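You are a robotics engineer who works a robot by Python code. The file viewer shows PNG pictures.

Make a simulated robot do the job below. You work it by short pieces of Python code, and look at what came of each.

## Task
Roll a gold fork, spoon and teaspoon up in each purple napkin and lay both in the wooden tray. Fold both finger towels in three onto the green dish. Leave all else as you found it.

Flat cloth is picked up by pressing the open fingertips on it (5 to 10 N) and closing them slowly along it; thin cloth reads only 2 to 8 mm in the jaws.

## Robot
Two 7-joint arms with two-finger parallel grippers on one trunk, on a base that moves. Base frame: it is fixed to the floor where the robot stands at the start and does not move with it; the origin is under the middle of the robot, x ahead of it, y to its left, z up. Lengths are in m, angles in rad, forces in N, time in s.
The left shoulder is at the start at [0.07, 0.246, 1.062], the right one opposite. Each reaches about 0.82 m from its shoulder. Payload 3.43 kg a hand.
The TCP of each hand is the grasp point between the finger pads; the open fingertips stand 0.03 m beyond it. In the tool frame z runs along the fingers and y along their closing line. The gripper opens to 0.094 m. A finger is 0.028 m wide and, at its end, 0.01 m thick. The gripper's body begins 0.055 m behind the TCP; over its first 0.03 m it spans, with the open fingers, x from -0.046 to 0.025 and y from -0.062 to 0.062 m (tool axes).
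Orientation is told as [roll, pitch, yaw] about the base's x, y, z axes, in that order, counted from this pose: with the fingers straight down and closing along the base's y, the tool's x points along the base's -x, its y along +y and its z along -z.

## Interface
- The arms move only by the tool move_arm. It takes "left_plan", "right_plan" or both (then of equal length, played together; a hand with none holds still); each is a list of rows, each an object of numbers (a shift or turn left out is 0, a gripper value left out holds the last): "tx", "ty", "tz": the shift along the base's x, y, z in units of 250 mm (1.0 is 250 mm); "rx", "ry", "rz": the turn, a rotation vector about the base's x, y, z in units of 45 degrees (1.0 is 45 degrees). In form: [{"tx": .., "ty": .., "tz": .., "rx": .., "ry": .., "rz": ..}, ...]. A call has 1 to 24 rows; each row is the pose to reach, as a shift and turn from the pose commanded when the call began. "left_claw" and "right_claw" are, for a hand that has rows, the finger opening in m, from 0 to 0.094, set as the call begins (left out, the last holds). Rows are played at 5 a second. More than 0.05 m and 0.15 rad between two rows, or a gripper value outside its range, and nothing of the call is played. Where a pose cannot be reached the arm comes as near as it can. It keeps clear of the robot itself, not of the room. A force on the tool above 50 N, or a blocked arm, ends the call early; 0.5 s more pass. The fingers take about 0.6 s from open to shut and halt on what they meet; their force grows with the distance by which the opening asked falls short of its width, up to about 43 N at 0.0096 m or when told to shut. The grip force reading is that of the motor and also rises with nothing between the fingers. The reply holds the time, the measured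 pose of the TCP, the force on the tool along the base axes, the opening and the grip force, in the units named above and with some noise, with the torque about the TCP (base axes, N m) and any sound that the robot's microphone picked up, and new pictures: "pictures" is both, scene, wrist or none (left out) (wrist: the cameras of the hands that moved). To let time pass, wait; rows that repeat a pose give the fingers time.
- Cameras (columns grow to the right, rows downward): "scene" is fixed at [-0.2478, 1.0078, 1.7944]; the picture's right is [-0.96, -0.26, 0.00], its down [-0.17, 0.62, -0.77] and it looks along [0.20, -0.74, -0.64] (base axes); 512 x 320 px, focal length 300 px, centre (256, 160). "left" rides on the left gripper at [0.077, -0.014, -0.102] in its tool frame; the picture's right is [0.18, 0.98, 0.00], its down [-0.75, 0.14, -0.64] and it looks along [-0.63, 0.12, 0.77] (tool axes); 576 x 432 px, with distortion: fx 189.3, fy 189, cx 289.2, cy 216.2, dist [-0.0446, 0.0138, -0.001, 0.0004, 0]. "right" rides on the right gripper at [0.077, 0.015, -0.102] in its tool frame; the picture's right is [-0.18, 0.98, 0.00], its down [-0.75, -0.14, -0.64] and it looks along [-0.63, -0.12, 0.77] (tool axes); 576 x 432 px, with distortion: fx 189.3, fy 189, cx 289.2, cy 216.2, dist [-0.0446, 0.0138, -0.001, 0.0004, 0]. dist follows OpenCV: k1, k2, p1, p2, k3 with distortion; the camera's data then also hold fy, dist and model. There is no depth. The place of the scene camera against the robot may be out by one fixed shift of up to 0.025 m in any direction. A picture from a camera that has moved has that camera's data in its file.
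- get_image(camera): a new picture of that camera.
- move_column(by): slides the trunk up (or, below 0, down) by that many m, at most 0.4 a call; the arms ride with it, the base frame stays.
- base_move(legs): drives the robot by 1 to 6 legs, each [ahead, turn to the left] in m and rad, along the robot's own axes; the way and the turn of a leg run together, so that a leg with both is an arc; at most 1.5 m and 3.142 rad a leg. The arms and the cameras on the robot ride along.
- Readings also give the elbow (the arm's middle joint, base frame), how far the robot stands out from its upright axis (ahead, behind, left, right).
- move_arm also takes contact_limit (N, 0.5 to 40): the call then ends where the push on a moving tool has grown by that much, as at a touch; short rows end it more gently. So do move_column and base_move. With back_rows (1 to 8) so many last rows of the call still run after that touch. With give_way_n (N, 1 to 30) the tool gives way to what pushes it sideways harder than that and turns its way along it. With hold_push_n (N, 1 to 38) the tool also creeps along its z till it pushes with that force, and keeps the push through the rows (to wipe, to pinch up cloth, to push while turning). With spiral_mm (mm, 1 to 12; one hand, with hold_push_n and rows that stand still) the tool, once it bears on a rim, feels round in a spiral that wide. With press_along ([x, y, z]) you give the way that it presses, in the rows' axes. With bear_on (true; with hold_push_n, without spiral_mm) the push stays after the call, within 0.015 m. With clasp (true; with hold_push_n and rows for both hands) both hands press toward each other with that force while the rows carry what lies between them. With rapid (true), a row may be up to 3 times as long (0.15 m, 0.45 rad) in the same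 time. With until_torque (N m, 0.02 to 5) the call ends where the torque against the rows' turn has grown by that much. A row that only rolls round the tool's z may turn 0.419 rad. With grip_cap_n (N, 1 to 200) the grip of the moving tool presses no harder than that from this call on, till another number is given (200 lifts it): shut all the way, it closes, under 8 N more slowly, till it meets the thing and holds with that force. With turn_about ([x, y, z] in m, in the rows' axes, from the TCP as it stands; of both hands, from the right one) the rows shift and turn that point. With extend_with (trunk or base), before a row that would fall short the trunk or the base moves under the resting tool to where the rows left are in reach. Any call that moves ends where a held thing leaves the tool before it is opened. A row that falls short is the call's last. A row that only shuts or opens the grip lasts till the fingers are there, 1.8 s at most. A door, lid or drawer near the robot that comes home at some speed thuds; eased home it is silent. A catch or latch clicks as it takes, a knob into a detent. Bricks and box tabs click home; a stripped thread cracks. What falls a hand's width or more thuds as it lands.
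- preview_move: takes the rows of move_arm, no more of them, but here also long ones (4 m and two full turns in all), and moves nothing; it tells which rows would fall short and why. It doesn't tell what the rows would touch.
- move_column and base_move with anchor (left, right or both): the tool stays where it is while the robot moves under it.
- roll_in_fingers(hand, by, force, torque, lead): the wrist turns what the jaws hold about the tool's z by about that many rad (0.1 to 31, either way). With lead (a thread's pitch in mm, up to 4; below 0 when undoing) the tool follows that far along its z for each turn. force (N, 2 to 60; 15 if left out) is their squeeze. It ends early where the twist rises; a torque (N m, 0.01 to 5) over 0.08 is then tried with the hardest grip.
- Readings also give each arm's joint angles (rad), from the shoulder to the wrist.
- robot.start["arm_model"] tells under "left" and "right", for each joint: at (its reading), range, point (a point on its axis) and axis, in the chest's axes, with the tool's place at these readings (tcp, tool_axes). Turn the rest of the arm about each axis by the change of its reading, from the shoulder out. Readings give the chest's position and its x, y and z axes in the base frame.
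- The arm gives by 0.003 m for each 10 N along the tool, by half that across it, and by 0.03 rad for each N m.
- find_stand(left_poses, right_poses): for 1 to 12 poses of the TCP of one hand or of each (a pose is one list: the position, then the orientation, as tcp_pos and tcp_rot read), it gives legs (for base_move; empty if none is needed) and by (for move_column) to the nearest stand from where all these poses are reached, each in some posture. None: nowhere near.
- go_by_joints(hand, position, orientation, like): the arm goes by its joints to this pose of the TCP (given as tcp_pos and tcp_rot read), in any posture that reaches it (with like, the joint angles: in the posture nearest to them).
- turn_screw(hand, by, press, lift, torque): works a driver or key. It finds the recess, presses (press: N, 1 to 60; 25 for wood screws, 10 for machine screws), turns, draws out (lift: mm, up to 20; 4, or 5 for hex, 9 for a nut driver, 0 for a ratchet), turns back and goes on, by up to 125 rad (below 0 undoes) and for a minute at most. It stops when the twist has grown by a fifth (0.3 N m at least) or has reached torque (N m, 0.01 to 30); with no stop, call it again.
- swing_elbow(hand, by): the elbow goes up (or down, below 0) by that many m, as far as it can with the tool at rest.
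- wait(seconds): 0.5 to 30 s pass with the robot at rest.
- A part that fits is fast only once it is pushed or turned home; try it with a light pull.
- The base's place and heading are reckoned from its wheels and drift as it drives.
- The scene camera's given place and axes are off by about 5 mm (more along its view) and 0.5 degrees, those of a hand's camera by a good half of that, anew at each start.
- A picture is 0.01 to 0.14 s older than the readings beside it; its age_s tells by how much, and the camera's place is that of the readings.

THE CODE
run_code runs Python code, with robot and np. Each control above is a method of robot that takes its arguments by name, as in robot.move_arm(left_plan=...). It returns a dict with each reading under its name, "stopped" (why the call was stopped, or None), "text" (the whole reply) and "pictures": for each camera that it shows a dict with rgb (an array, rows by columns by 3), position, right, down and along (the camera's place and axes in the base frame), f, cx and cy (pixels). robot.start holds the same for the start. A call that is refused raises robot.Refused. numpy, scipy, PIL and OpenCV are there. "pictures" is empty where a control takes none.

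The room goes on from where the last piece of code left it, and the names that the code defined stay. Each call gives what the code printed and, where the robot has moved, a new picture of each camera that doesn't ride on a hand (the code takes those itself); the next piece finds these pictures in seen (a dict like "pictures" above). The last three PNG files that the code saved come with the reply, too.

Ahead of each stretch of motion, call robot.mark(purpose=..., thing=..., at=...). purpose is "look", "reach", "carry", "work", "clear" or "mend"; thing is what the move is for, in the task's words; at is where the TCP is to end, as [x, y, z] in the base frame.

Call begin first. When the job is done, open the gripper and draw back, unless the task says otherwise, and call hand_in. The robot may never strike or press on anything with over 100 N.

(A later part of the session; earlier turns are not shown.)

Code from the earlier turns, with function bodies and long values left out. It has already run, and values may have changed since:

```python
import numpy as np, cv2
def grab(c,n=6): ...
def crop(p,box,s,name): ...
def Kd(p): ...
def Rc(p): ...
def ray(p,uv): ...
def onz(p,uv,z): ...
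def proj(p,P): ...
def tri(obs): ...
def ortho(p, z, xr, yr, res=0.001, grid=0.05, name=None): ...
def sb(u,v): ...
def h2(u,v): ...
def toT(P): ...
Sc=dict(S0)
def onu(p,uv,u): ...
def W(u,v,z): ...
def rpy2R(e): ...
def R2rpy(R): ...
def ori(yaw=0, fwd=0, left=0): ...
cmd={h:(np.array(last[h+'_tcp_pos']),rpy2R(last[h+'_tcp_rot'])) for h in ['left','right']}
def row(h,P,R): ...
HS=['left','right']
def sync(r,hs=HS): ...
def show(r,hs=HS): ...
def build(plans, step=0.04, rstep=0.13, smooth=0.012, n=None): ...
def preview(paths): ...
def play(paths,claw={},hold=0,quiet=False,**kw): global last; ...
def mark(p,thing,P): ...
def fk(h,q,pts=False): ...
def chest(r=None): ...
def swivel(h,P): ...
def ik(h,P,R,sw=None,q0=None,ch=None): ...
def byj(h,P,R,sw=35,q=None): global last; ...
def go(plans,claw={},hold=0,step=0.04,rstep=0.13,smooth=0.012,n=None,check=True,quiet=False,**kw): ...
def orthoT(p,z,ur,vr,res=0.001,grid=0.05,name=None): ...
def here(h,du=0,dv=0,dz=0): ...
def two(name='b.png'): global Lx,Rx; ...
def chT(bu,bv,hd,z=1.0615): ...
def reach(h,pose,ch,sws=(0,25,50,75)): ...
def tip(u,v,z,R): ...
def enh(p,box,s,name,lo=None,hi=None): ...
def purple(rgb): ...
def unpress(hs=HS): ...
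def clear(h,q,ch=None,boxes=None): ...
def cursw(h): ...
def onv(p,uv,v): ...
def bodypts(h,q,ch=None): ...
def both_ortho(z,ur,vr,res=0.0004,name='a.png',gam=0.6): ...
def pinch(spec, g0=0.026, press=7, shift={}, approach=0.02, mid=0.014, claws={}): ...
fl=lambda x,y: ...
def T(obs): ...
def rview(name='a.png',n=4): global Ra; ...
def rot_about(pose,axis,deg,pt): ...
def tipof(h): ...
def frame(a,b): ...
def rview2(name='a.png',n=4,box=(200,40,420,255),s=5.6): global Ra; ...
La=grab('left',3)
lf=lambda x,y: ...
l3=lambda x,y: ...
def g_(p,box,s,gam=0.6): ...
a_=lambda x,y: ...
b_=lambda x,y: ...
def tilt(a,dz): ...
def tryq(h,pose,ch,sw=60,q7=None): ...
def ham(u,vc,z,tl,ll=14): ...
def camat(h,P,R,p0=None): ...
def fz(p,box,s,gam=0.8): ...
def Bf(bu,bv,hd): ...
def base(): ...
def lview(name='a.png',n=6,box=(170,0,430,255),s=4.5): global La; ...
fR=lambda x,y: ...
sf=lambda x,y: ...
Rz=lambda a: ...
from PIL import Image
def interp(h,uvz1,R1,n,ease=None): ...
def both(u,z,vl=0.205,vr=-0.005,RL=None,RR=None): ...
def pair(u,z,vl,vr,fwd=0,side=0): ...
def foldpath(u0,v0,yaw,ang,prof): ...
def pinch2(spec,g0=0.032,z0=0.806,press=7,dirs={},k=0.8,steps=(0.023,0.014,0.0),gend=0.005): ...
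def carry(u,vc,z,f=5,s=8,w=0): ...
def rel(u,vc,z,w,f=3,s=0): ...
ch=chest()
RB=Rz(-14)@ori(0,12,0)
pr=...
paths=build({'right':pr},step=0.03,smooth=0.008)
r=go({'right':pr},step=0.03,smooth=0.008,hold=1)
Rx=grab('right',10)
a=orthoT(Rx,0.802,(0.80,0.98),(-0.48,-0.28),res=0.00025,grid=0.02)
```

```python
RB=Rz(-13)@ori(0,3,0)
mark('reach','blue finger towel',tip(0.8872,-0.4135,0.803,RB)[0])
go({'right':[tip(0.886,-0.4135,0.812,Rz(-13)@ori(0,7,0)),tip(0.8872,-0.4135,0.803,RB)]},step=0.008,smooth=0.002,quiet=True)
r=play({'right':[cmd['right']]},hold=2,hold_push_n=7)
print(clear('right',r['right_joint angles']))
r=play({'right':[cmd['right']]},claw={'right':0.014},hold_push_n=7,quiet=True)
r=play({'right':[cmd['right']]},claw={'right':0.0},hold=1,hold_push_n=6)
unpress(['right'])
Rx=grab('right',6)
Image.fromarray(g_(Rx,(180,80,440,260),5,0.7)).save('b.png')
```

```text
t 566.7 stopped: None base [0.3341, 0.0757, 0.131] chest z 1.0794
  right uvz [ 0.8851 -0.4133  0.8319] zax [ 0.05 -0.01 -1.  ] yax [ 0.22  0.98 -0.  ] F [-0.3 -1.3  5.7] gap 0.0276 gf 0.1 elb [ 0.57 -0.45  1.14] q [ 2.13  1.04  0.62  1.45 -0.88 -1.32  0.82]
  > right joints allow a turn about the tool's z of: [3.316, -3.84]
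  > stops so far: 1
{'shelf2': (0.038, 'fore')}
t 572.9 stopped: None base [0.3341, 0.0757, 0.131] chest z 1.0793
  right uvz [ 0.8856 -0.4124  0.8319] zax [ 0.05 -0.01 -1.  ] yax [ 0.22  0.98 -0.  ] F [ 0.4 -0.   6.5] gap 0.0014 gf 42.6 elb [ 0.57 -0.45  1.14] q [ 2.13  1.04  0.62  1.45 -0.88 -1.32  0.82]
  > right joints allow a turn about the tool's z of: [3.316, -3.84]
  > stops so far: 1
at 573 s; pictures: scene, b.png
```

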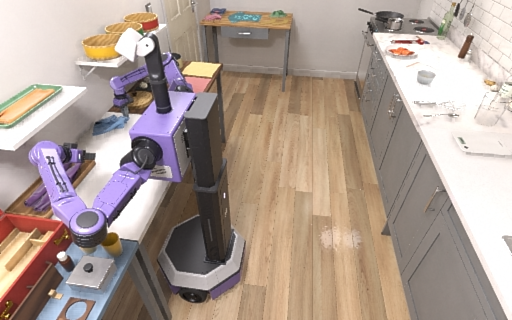

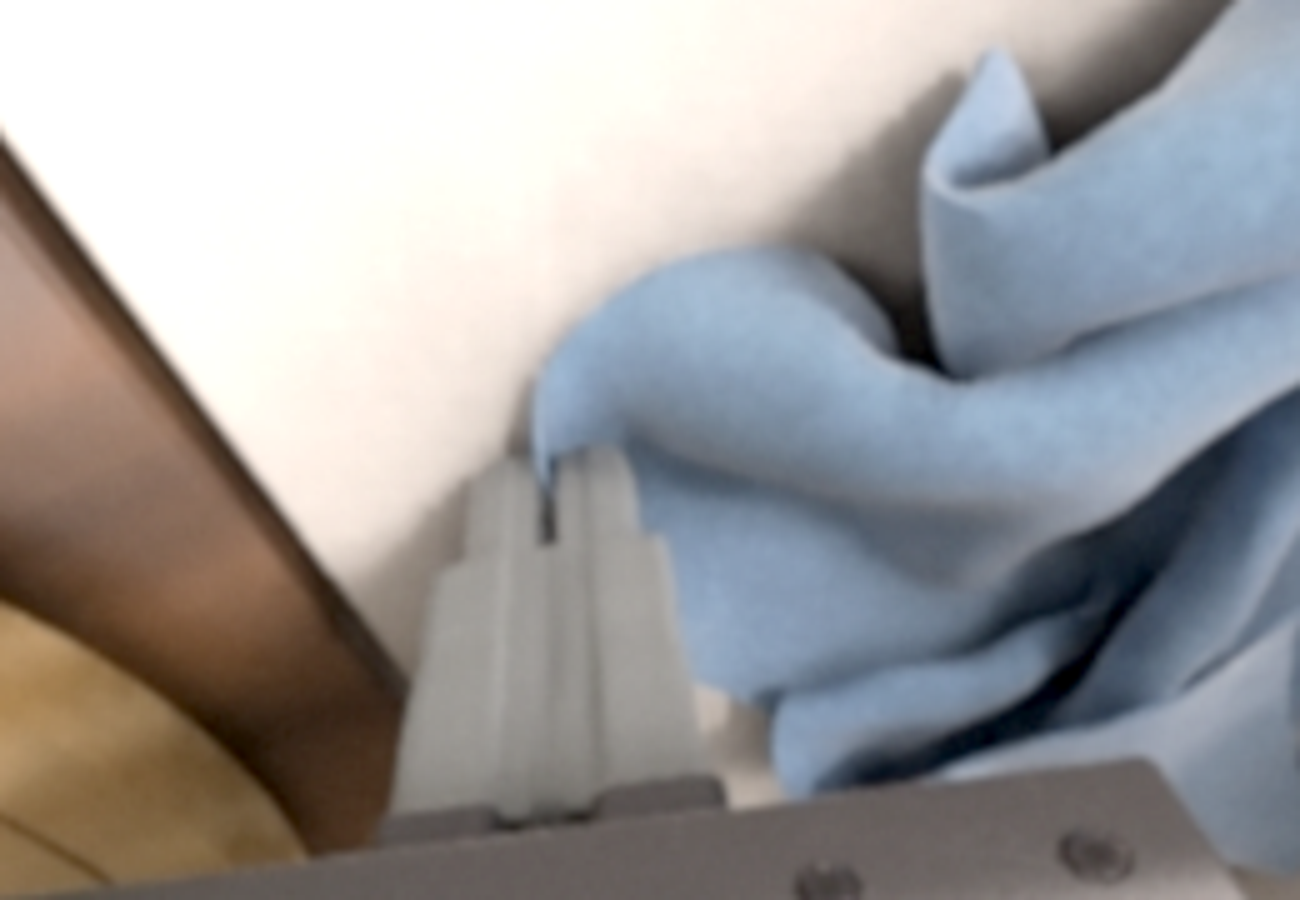

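```python
mark('carry','blue finger towel',W(0.68,-0.39,0.855))
r=go({'right':[tip(0.878,-0.41,0.814,Rz(-13)@ori(0,10,0)),tip(0.845,-0.395,0.825,Rz(-10)@ori(0,18,0))]},step=0.015,smooth=0.004)
if r['right_finger_gap']>0.0008:
    r=robot.base_move(legs=[[-0.163,0.0]]);last=r;sync(r);show(r,HS);print(base())
two()
```

```text
t 574.5 stopped: None base [0.3341, 0.0757, 0.131] chest z 1.0793
  right uvz [ 0.8356 -0.3945  0.853 ] zax [ 0.3  -0.05 -0.95] yax [ 0.18  0.98 -0.  ] F [ 0.7 -1.9 -0.1] gap 0.0014 gf 42.6 elb [ 0.47 -0.49  1.1 ] q [ 2.47  1.44  0.49  1.93 -1.37 -1.31  1.04]
  > right joints allow a turn about the tool's z of: [1.92, -4.014]
  > stops so far: 1
t 576.3 stopped: None base [0.1726, 0.0584, 0.133] chest z 1.0794
  left uvz [0.5139 0.221  1.0311] zax [ 0.   -0.77 -0.64] yax [ 1.   -0.    0.01] F [3.4 0.6 2.1] gap 0.0395 gf 0.0 elb [0.26 0.57 1.07] q [ 2.42  1.64  1.    2.38 -0.37 -1.4  -0.47]
  right uvz [ 0.6707 -0.3966  0.8544] zax [ 0.3  -0.05 -0.95] yax [0.18 0.98 0.  ] F [-0.3 -1.2  0.4] gap 0.0014 gf 42.9 elb [ 0.3 -0.5  1.1] q [ 2.47  1.44  0.49  1.93 -1.37 -1.31  1.04]
  > stops so far: 1
(np.float64(0.1784306354281528), np.float64(0.03693004658412475), np.float64(0.6203386752399496))
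at 576 s; pictures: scene, b.png
```

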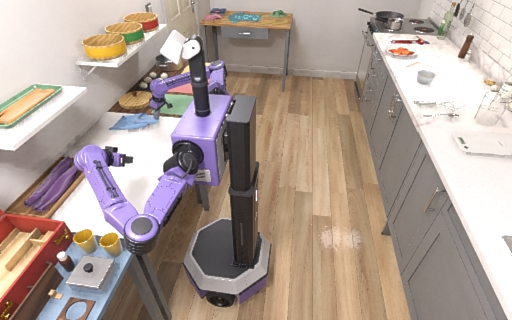

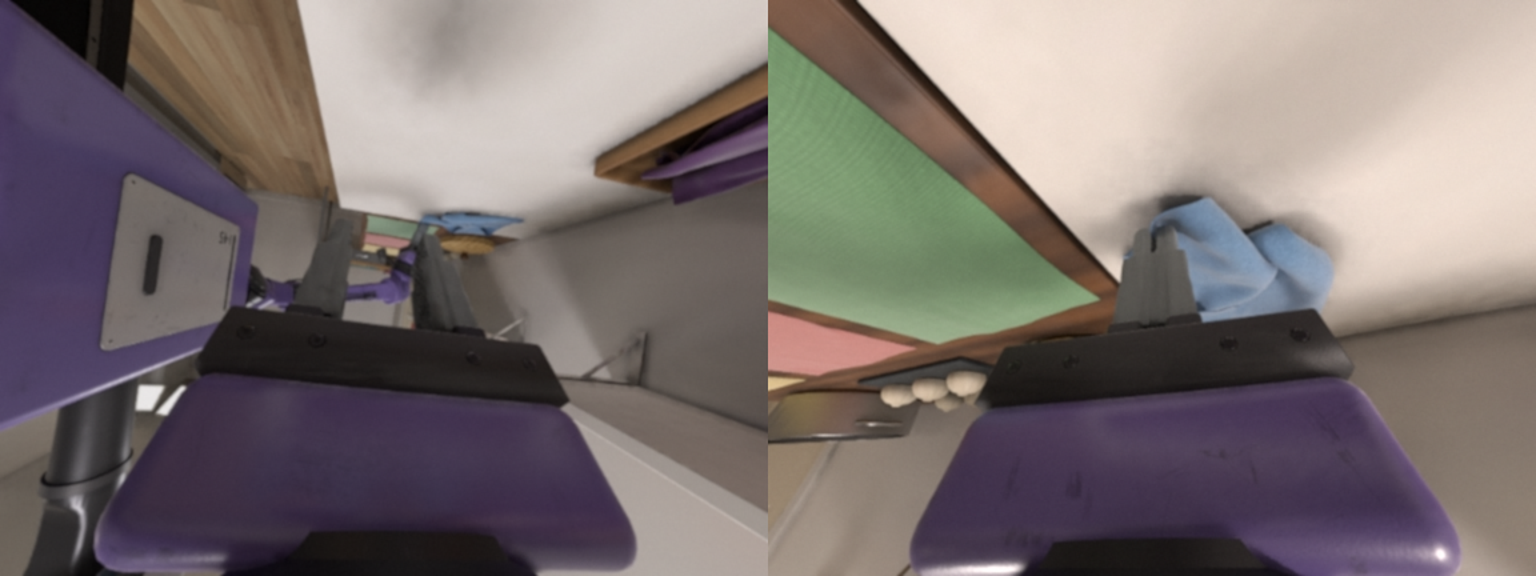

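```python
mark('carry','blue finger towel',W(0.61,-0.06,1.24))
r=robot.move_column(by=0.12);last=r;sync(r)
pr=[tip(0.63,-0.25,1.10,ori(-5,12,0)),tip(0.61,-0.06,1.21,ori(0,8,-3))]
pl=[tip(0.56,0.17,1.06,ori(-90,0,-60)),tip(0.61,0.12,0.995,ori(-90,0,-72))]
r=go({'left':pl,'right':pr},step=0.03,hold=2)
two()
S2=dict(Sc);S2['rgb']=grab('scene',6)['rgb'];crop(S2,(80,60,190,190),8,'s.png')
m=lview()
```

```text
t 582.1 stopped: None base [0.1726, 0.0584, 0.133] chest z 1.1989
  left uvz [0.6104 0.148  1.005 ] zax [-0.   -0.95 -0.31] yax [ 1. -0. -0.] F [4.6 2.2 2.8] gap 0.0395 gf 0.1 elb [0.39 0.53 1.21] q [ 1.77  1.13  0.94  1.99  0.14 -0.8  -1.68]
  right uvz [ 0.6055 -0.0583  1.2398] zax [ 0.14 -0.05 -0.99] yax [ 0.    1.   -0.05] F [ 0.  -1.4  0.4] gap 0.0014 gf 43.5 elb [ 0.38 -0.32  1.43] q [ 2.69  0.47  0.99  1.82 -0.24 -1.74  1.54]
  > left joints allow a turn about the tool's z of: [1.571, -5.236]
  > right joints allow a turn about the tool's z of: [1.745, -5.585]
  > stops so far: 1
at 590 s; pictures: scene, b.png, s.png, a.png
```

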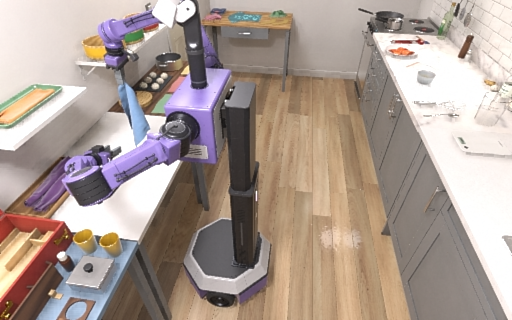

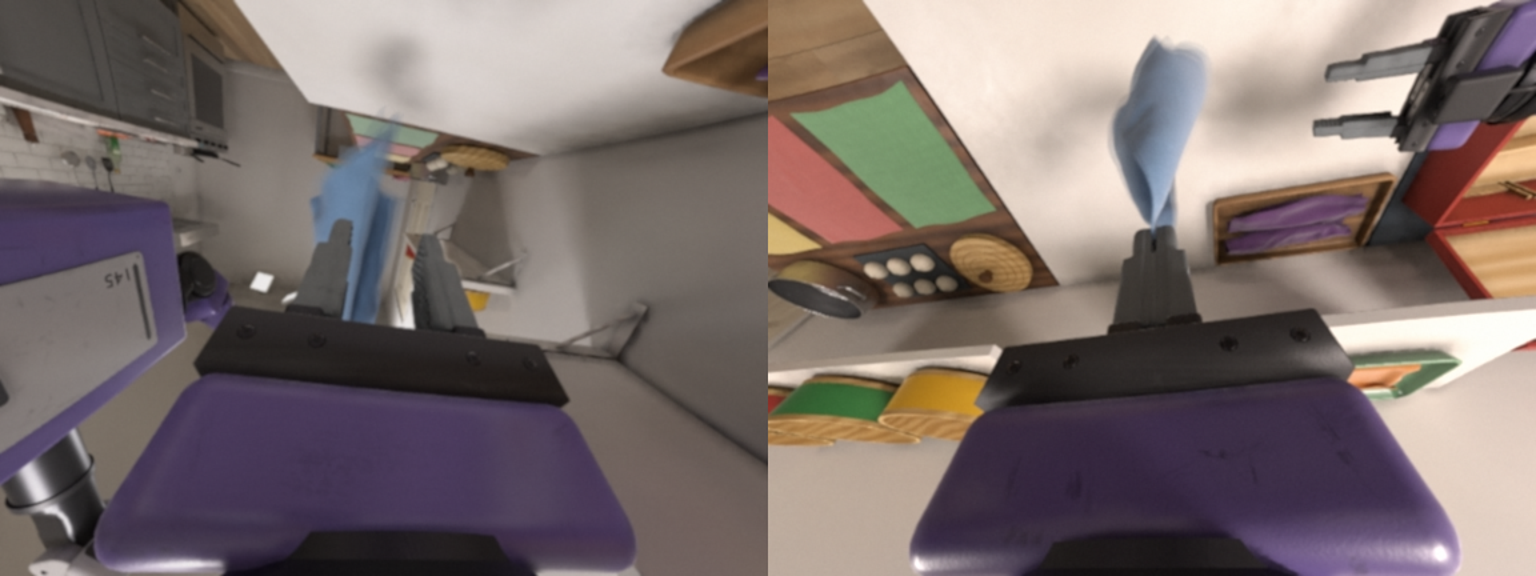

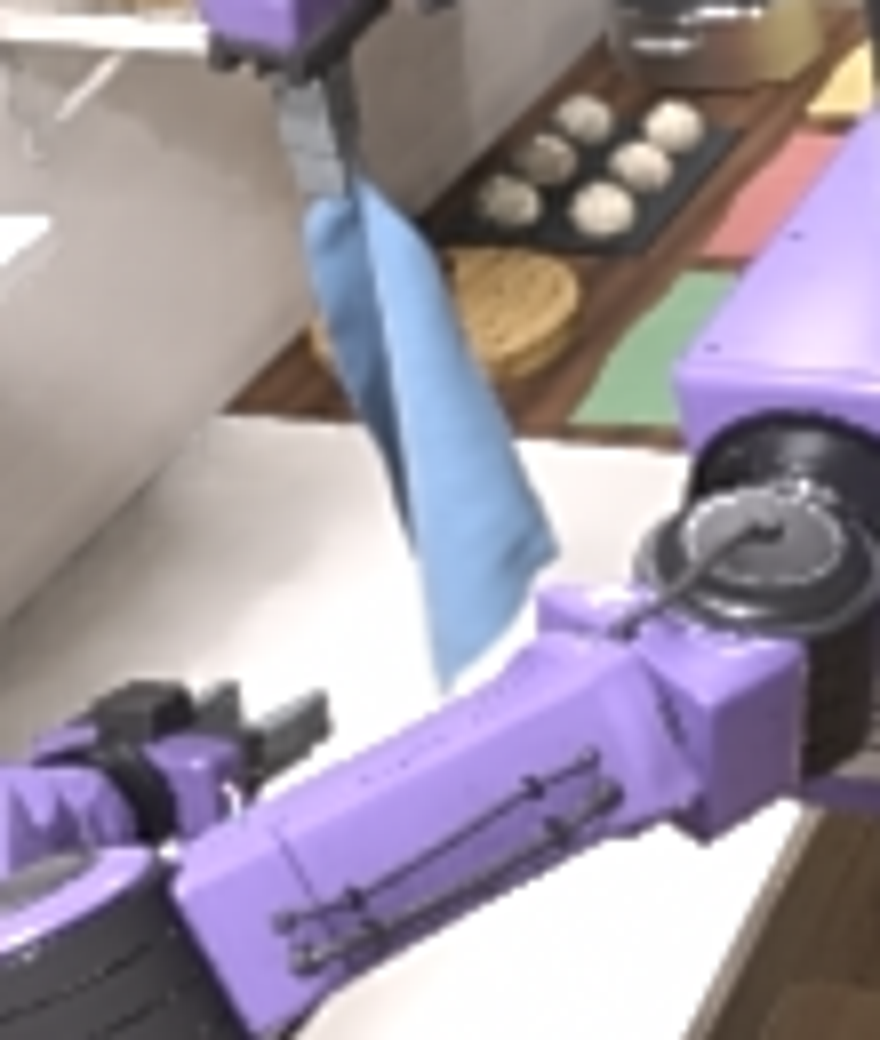

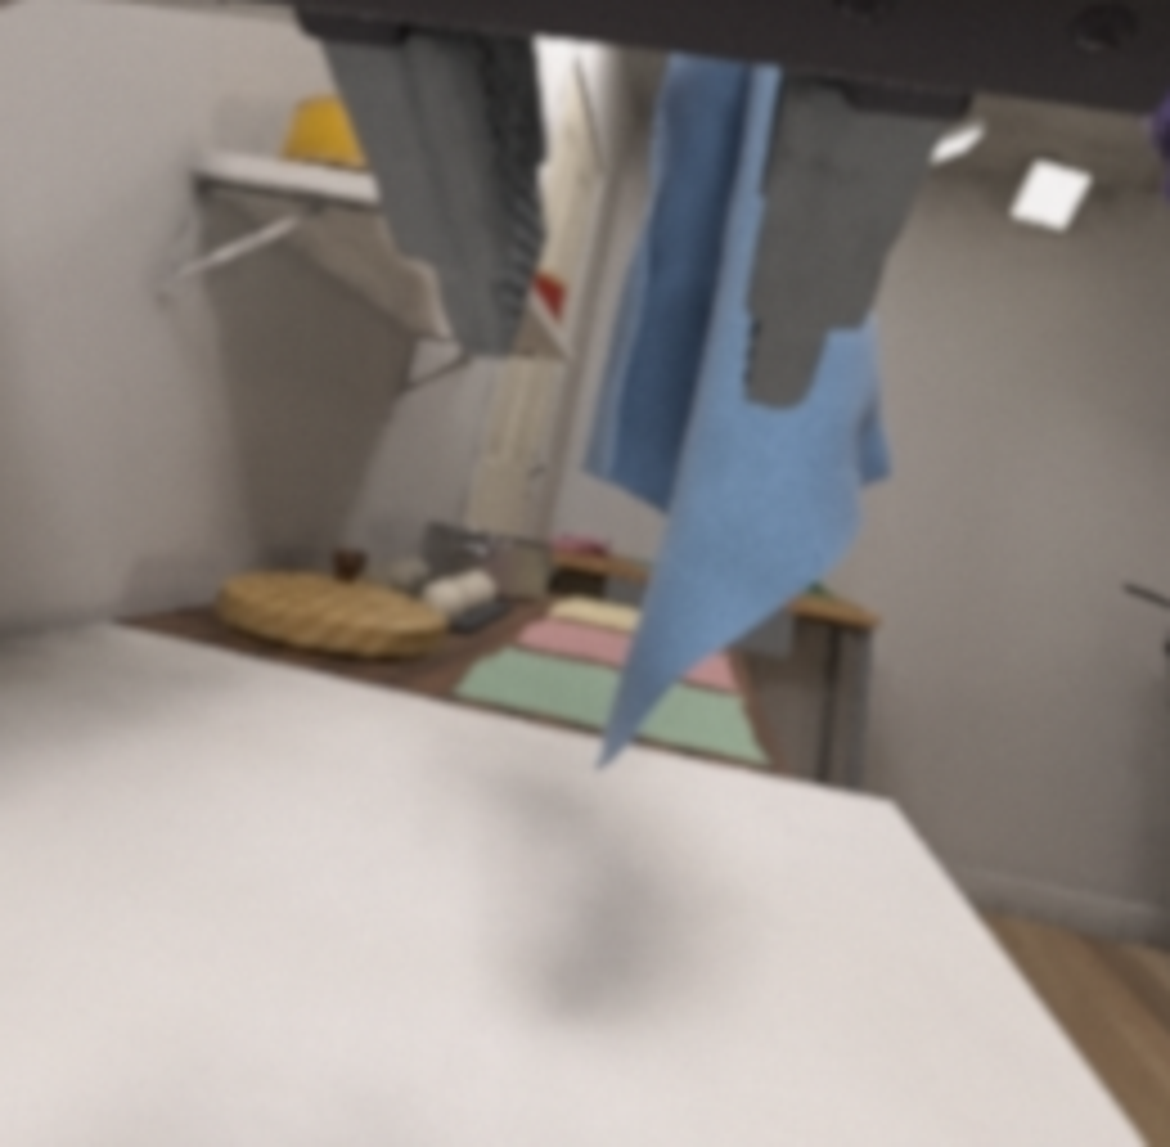

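```python
m=lview(n=10);Rx=grab('right',10)
Image.fromarray(g_(Rx,(230,10,350,190),7,0.8)).save('b.png')
S2=dict(Sc);S2['rgb']=grab('scene',10)['rgb'];crop(S2,(110,75,160,155),14,'s.png')
```

```text
at 590 s; pictures: a.png, b.png, s.png
```

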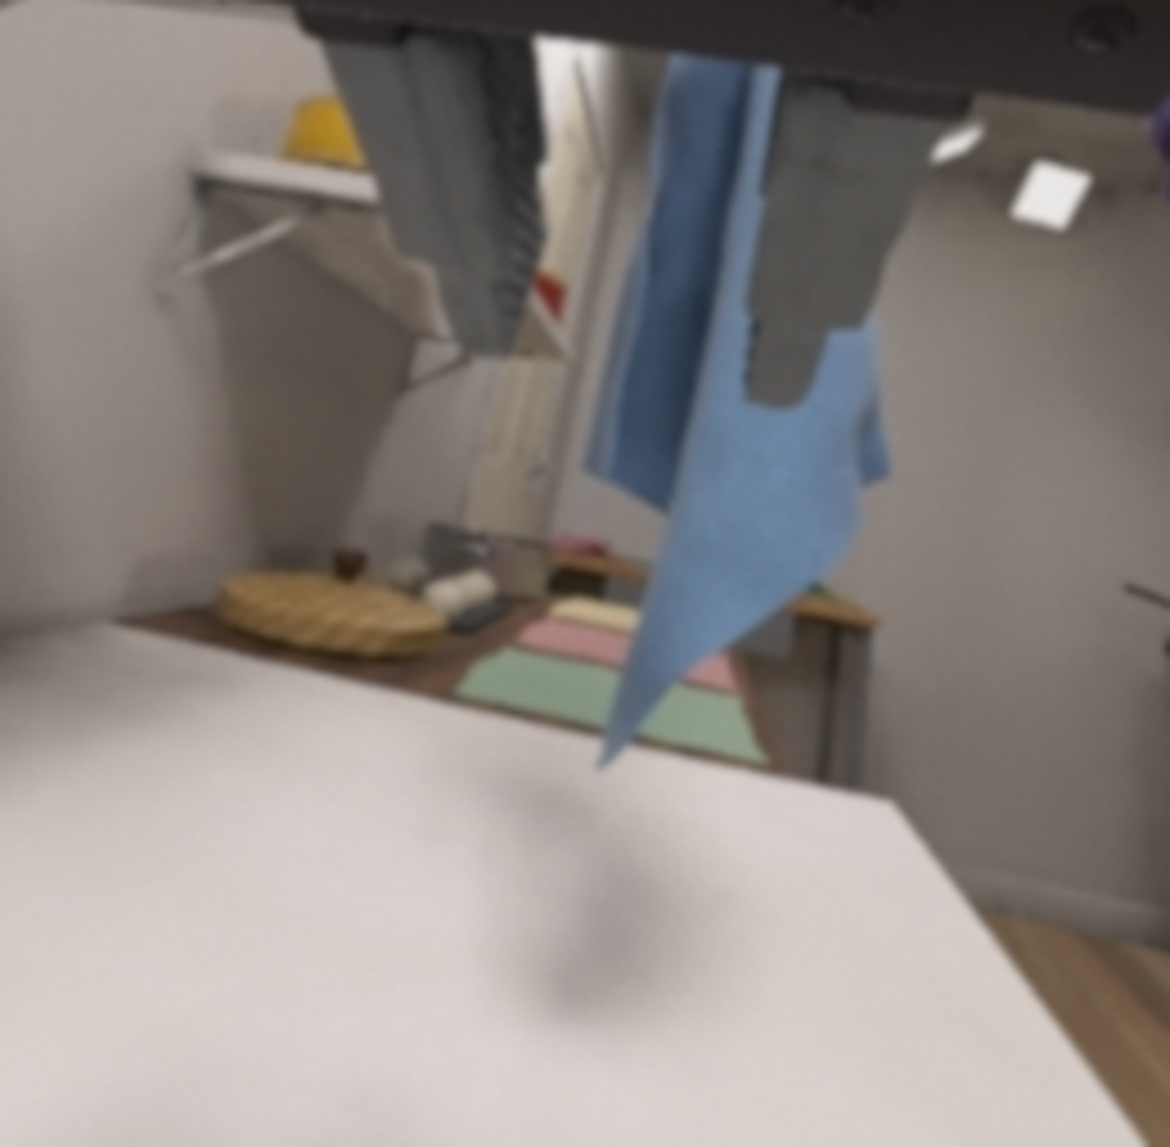

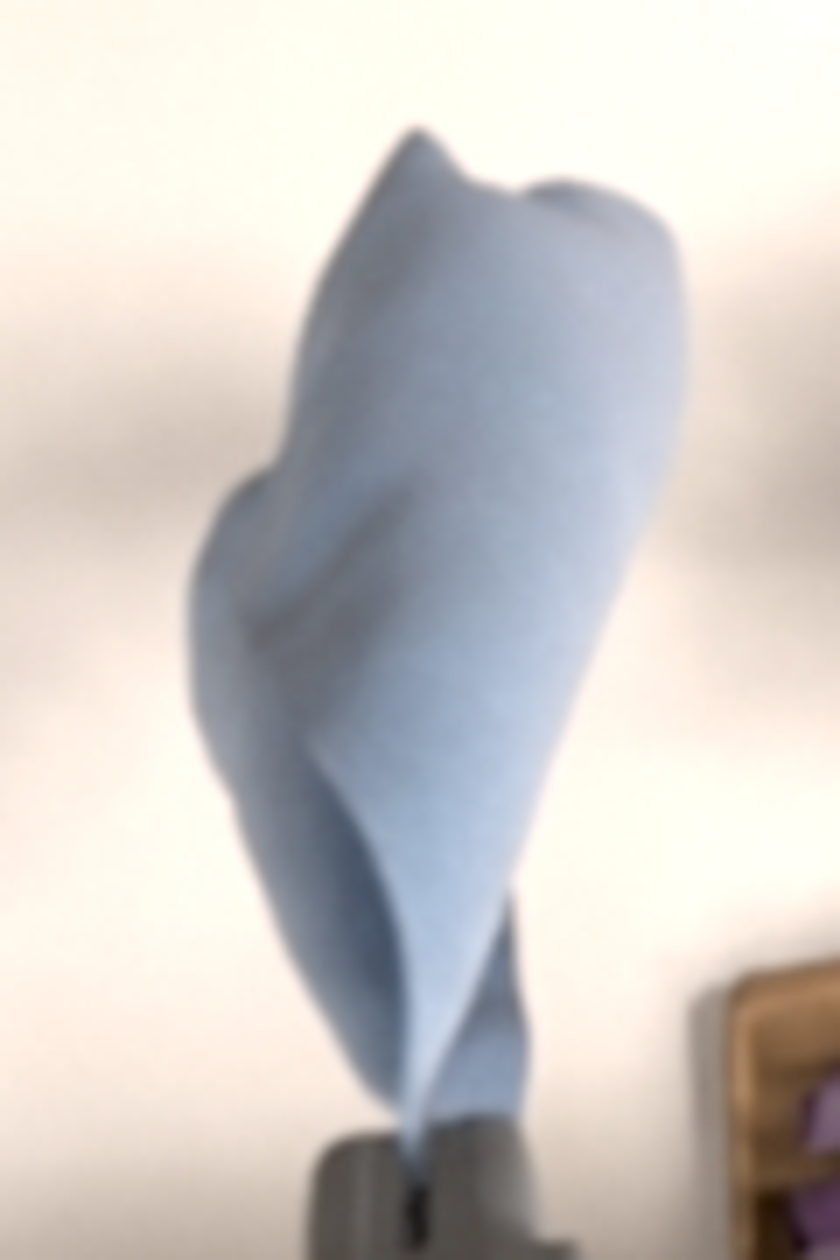

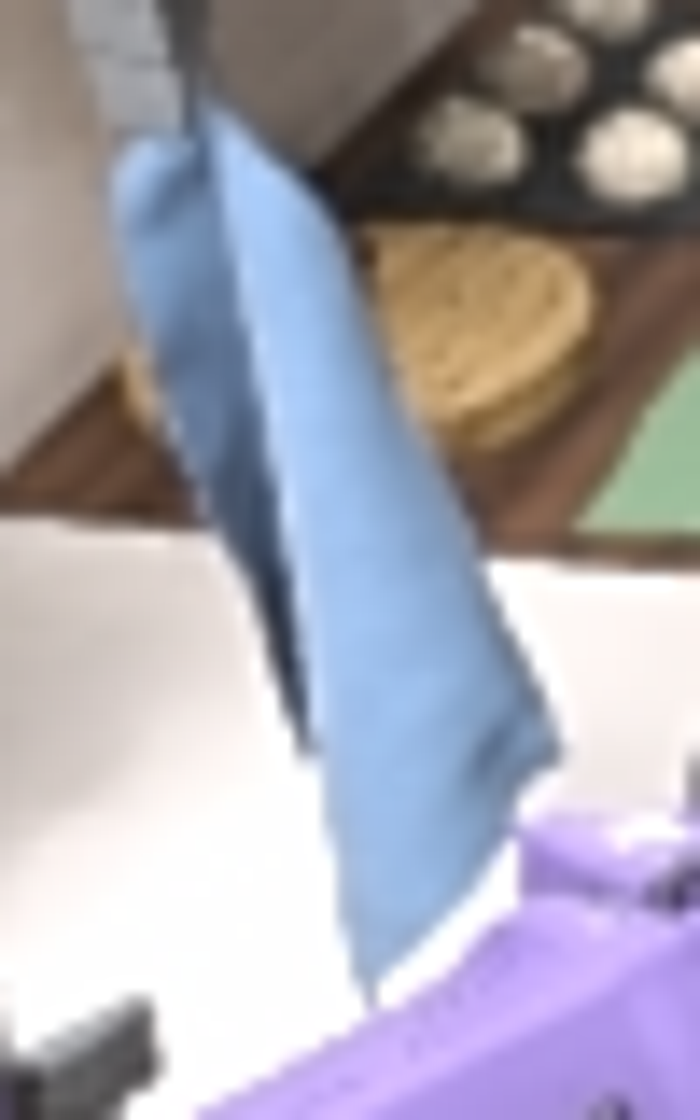

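```python
sp=lambda x,y:(110+x/14-.5,75+y/14-.5)
rp=lambda x,y:(230+x/7-.5,10+y/7-.5)
print('far',T([(La,m(585,470)),(S2,sp(300,755))]))
print('near',T([(La,m(890,478)),(S2,sp(563,765))]),T([(La,m(890,478)),(Rx,rp(418,128))]))
print('bottom',T([(La,m(600,770)),(S2,sp(372,1010))]))
print('bulge',T([(La,m(862,525)),(Rx,rp(560,180))]))
print('tip',toT(tipof('right')))
for z in (0.97,0.99,1.01,1.05): print(z,[toT(onz(Rx,rp(*q),z)) for q in ((418,128),(560,180),(685,300),(275,465),(190,620),(310,740))])
```

```text
far (array([ 0.6331, -0.0735,  0.9707]), array([0.003, 0.003]))
near (array([ 0.5244, -0.0564,  0.9875]), array([0.0008, 0.0008])) (array([ 0.5277, -0.0495,  0.9876]), array([0.0012, 0.0012]))
bottom (array([ 0.6102, -0.0398,  0.8859]), array([0.0011, 0.0011]))
bulge (array([ 0.5409, -0.0237,  0.97  ]), array([0.0011, 0.0011]))
tip [ 0.61 -0.06  1.21]
0.97 [array([ 0.5296, -0.0503,  0.97  ]), array([ 0.542 , -0.0239,  0.97  ]), array([ 0.5651, -0.0002,  0.97  ]), array([ 0.5779, -0.092 ,  0.97  ]), array([ 0.6048, -0.1204,  0.97  ]), array([ 0.6371, -0.0984,  0.97  ])]
0.99 [array([ 0.5288, -0.0497,  0.99  ]), array([ 0.5405, -0.0247,  0.99  ]), array([ 0.5623, -0.0024,  0.99  ]), array([ 0.5744, -0.089 ,  0.99  ]), array([ 0.5998, -0.1159,  0.99  ]), array([ 0.6303, -0.0951,  0.99  ])]
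1.01 [array([ 0.528, -0.049,  1.01 ]), array([ 0.539 , -0.0256,  1.01  ]), array([ 0.5595, -0.0045,  1.01  ]), array([ 0.5709, -0.0861,  1.01  ]), array([ 0.5948, -0.1114,  1.01  ]), array([ 0.6235, -0.0918,  1.01  ])]
1.05 [array([ 0.5263, -0.0478,  1.05  ]), array([ 0.536 , -0.0272,  1.05  ]), array([ 0.5539, -0.0089,  1.05  ]), array([ 0.5639, -0.0802,  1.05  ]), array([ 0.5848, -0.1023,  1.05  ]), array([ 0.6099, -0.0851,  1.05  ])]
at 590 s; pictures: none, as the robot has not moved
```

```python
RLg2=Rz(-14)@ori(-90,0,-75)
La0=La;cA=m(585,470)
zt=toT(RLg2[:,2]);print(zt)
G=np.array([0.631,-0.090,0.984])
pre=G-0.065*zt
mark('reach','blue finger towel',tip(*G,RLg2)[0])
r=go({'left':[tip(0.645,0.04,1.0,Rz(-8)@ori(-90,0,-74)),tip(*pre,RLg2)]},claw={'left':0.03},step=0.025,hold=1)
m=lview(n=8);Rx=grab('right',8)
Image.fromarray(g_(Rx,(230,10,420,220),6,0.8)).save('b.png')
```

```text
[-0.2337 -0.9372 -0.2588]
t 592.0 stopped: None base [0.1726, 0.0584, 0.133] chest z 1.1989
  left uvz [ 0.6531 -0.0003  1.0096] zax [-0.24 -0.94 -0.26] yax [ 0.97 -0.25  0.  ] F [4.9 2.4 2.6] gap 0.0297 gf 0.0 elb [0.5  0.42 1.19] q [ 1.6   0.56  1.14  1.57  0.31 -0.93 -1.66]
  > left joints allow a turn about the tool's z of: [2.269, -5.061]
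  > stops so far: 1
at 592 s; pictures: scene, a.png, b.png
```

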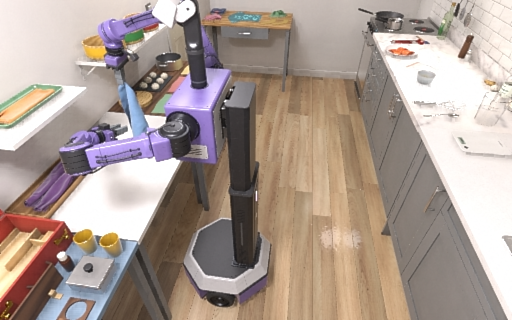

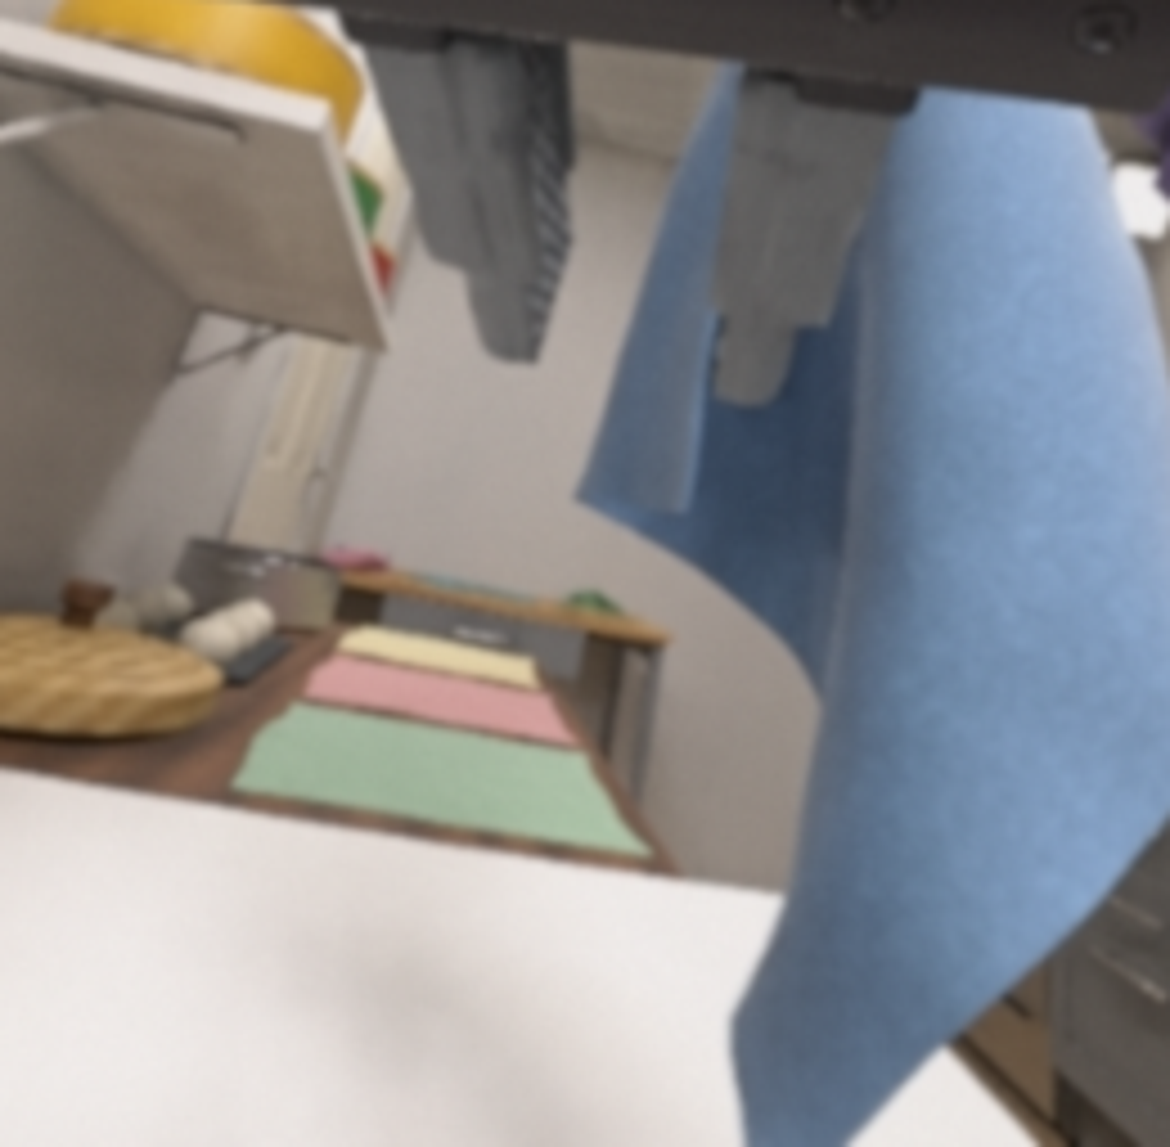

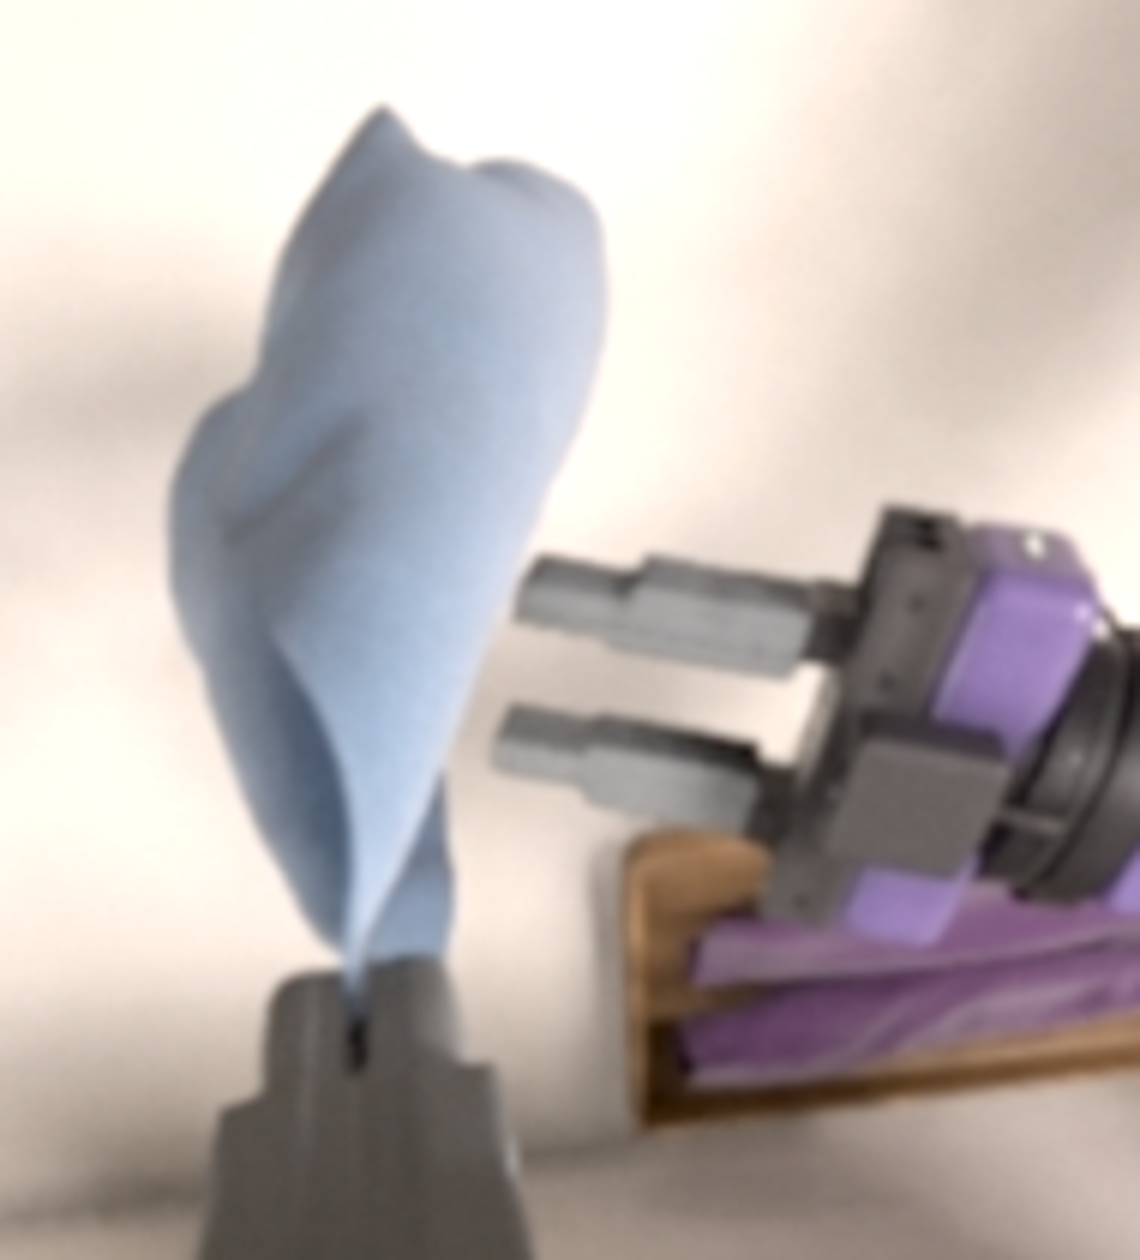

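```python
for a in ((585,470),(605,478)):
    for b in ((577,497),(685,513)):
        print(a,b,T([(La0,m(*a)),(La,m(*b))]))
print(T([(La,m(577,497)),(S2,sp(300,755))]),T([(La,m(685,513)),(S2,sp(300,755))]))
def flipcrop(p,x0,y0,x1,y1,s):
    (a0,b0),(a1,b1)=m(x1,y1),m(x0,y0)
    a=p['rgb'][int(b0):int(b1),int(a0):int(a1)].astype(float);a=(255*((a-30).clip(0)/150).clip(0,1)).astype(np.uint8)
    return np.array(Image.fromarray(a[::-1,::-1]).resize((a.shape[1]*s,a.shape[0]*s),Image.BICUBIC))
Image.fromarray(np.hstack([flipcrop(La0,540,200,780,580,12),flipcrop(La,540,200,780,580,12)])).save('a.png')
print(toT(La0['position']),toT(La['position']))
```

```text
(585, 470) (577, 497) (array([ 0.6391, -0.1056,  0.9731]), array([0.0003, 0.0003]))
(585, 470) (685, 513) (array([ 0.6304, -0.0307,  0.9705]), array([0.0008, 0.0008]))
(605, 478) (577, 497) (array([ 0.6339, -0.1441,  0.9737]), array([0.0012, 0.0012]))
(605, 478) (685, 513) (array([ 0.6253, -0.0507,  0.9707]), array([0.0003, 0.0003]))
(array([ 0.6388, -0.0806,  0.9678]), array([0.0051, 0.0051])) (array([ 0.6232, -0.0649,  0.9735]), array([0.0023, 0.0023]))
[0.596  0.2692 0.9631] [0.668  0.1173 0.961 ]
at 592 s; pictures: a.png
```

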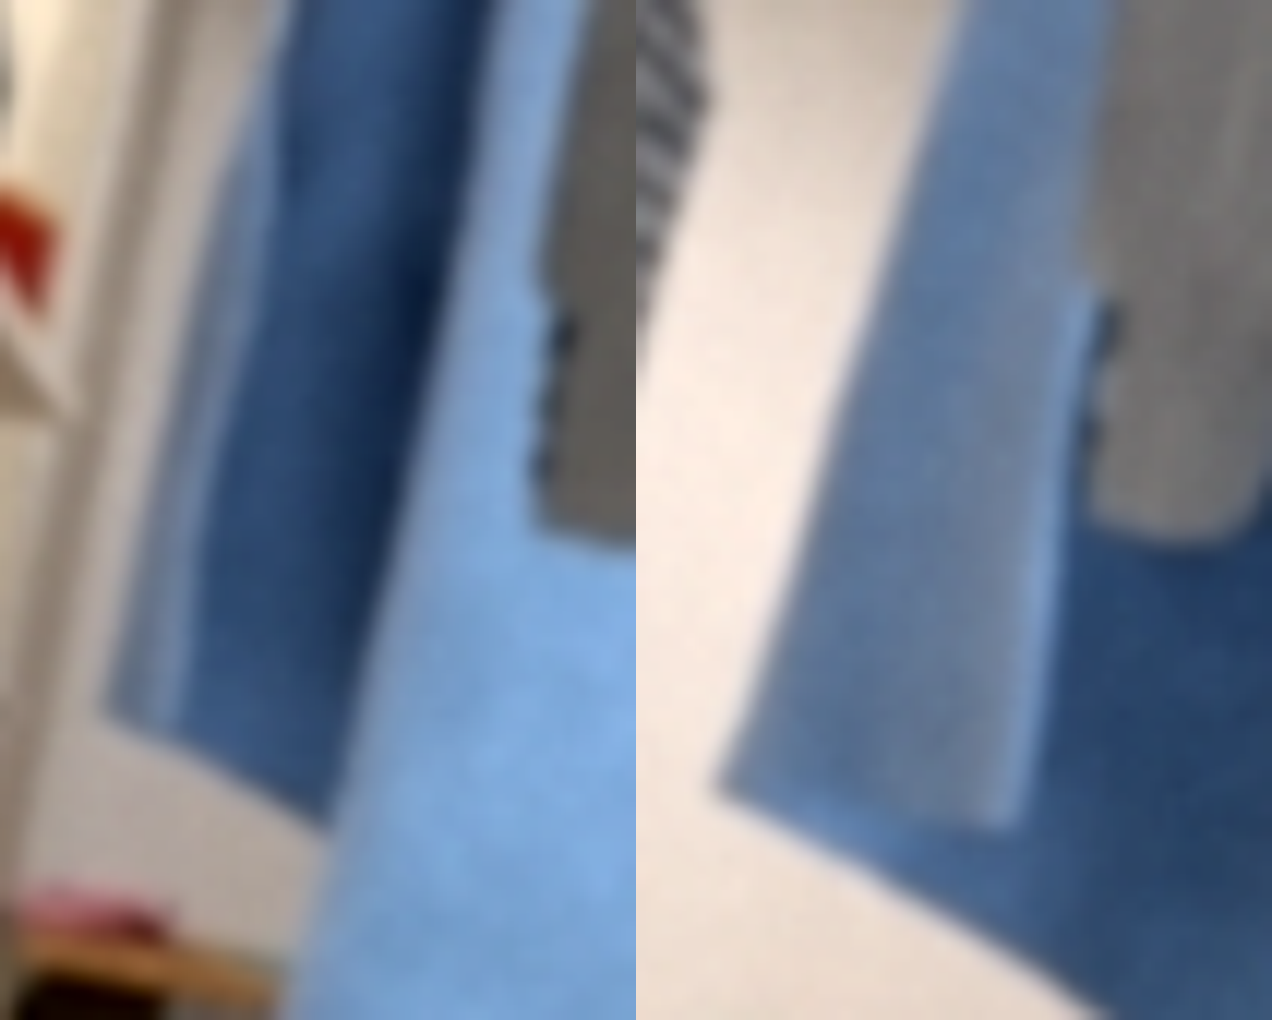

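```python
print(T([(La0,m(675,480)),(La,m(852,480))]))
La1=La
RLg2=Rz(-6)@ori(-90,0,-75);zt=toT(RLg2[:,2])
G=np.array([0.6275,-0.069,0.983])
r=go({'left':[tip(*(G-0.028*zt),RLg2)]},claw={'left':0.022},step=0.01,hold=1)
m=lview(n=8)
```

```text
(array([ 0.601 , -0.0298,  0.9769]), array([0.0036, 0.0036]))
t 593.6 stopped: None base [0.1726, 0.0584, 0.133] chest z 1.1989
  left uvz [ 0.6338 -0.0132  0.9988] zax [-0.1  -0.96 -0.26] yax [ 0.99 -0.11  0.  ] F [4.8 2.2 2.8] gap 0.0217 gf 0.1 elb [0.5  0.43 1.19] q [ 1.57  0.63  1.15  1.74  0.27 -0.63 -1.79]
  > left joints allow a turn about the tool's z of: [2.269, -5.236]
  > stops so far: 1
at 594 s; pictures: scene, a.png
```

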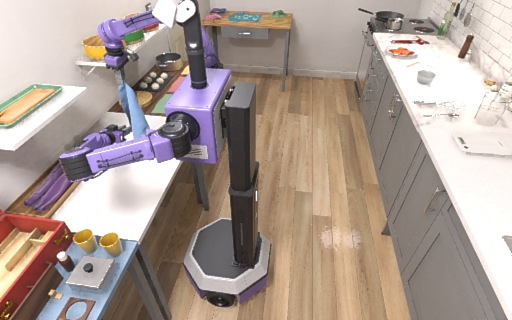

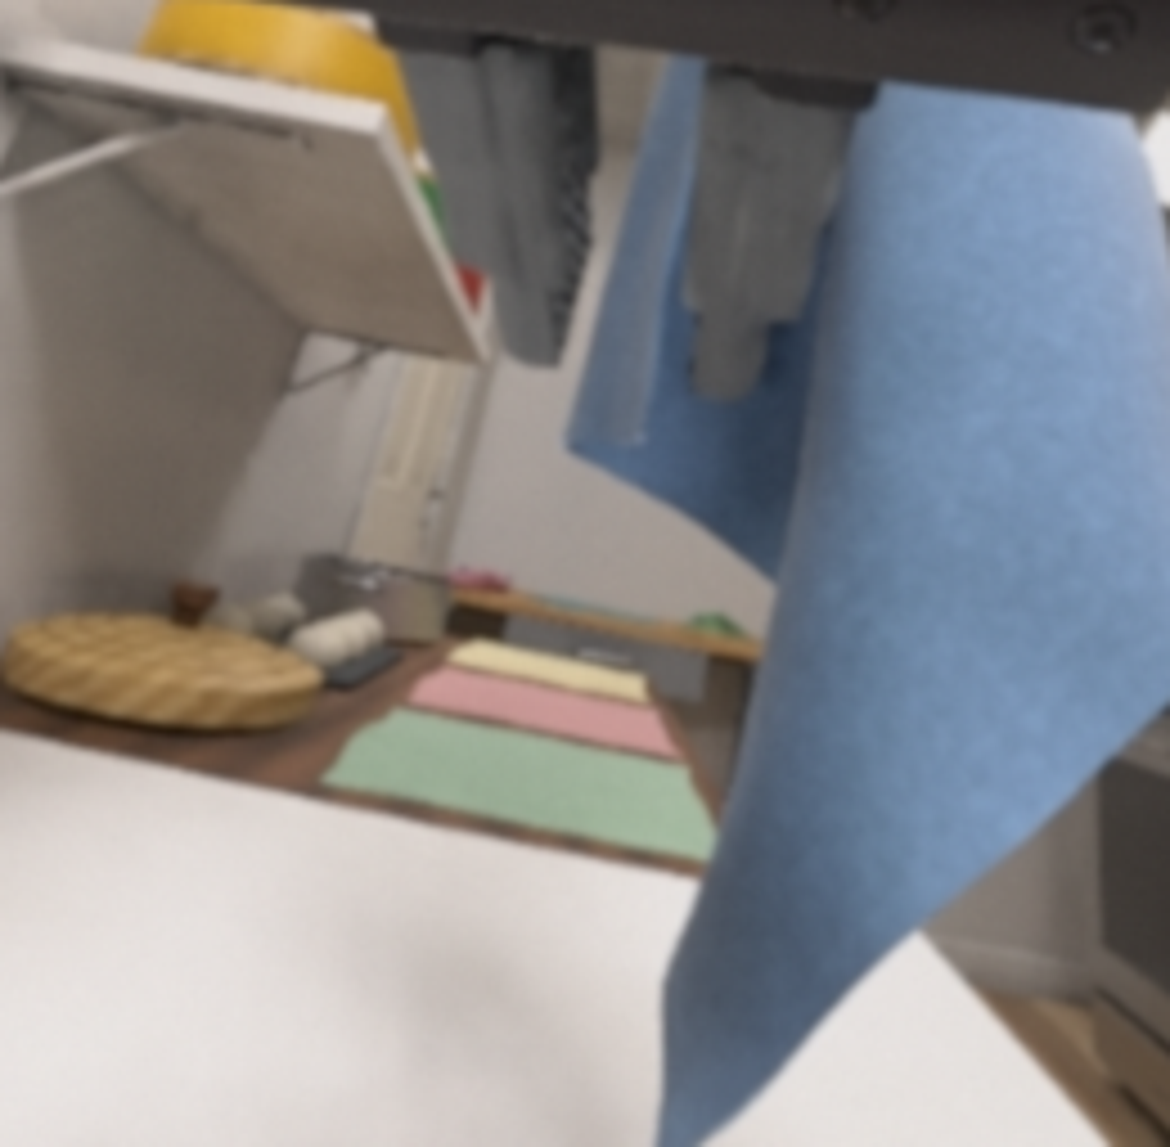

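```python
X,e=T([(La0,m(607,478)),(La1,m(685,513)),(La,m(643,443))]);print(X,e)
print(T([(La1,m(685,513)),(La,m(643,443))]),T([(La0,m(607,478)),(La,m(643,443))]))
print('fold',T([(La0,m(585,470)),(La1,m(577,497)),(La,m(566,447))]))
P,R=cmd['left'];print('tool coords',R.T@(W(*X)-P))
```

```text
[ 0.6245 -0.0539  0.9706] [0.0003 0.0005 0.0007]
(array([ 0.6238, -0.0572,  0.9709]), array([0.0005, 0.0005])) (array([ 0.6244, -0.0528,  0.9702]), array([0.0005, 0.0005]))
fold (array([ 0.6392, -0.1065,  0.9728]), array([0.0006, 0.0003, 0.0007]))
tool coords [ 0.0158 -0.0046  0.047 ]
at 594 s; pictures: none, as the robot has not moved
```

```python
P,R=cmd['left'];P1=P+R@np.array([0.001,-0.0015,0.032])
mark('reach','blue finger towel',P1)
r=go({'left':[(P1,R)]},step=0.011,quiet=True)
m=lview('b.png',n=2)
r=play({'left':[cmd['left']]},claw={'left':0.0},hold=2,grip_cap_n=200)
m=lview(n=4)
```

```text
t 595.7 stopped: None base [0.1726, 0.0584, 0.133] chest z 1.1989
  left uvz [ 0.629  -0.0434  0.9894] zax [-0.1  -0.96 -0.26] yax [ 0.99 -0.11  0.  ] F [5.2 2.3 2.7] gap 0.0018 gf 43.3 elb [0.51 0.41 1.18] q [ 1.52  0.55  1.17  1.71  0.27 -0.56 -1.82]
  > left joints allow a turn about the tool's z of: [2.269, -5.236]
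  > stops so far: 1
at 596 s; pictures: scene, b.png, a.png
```

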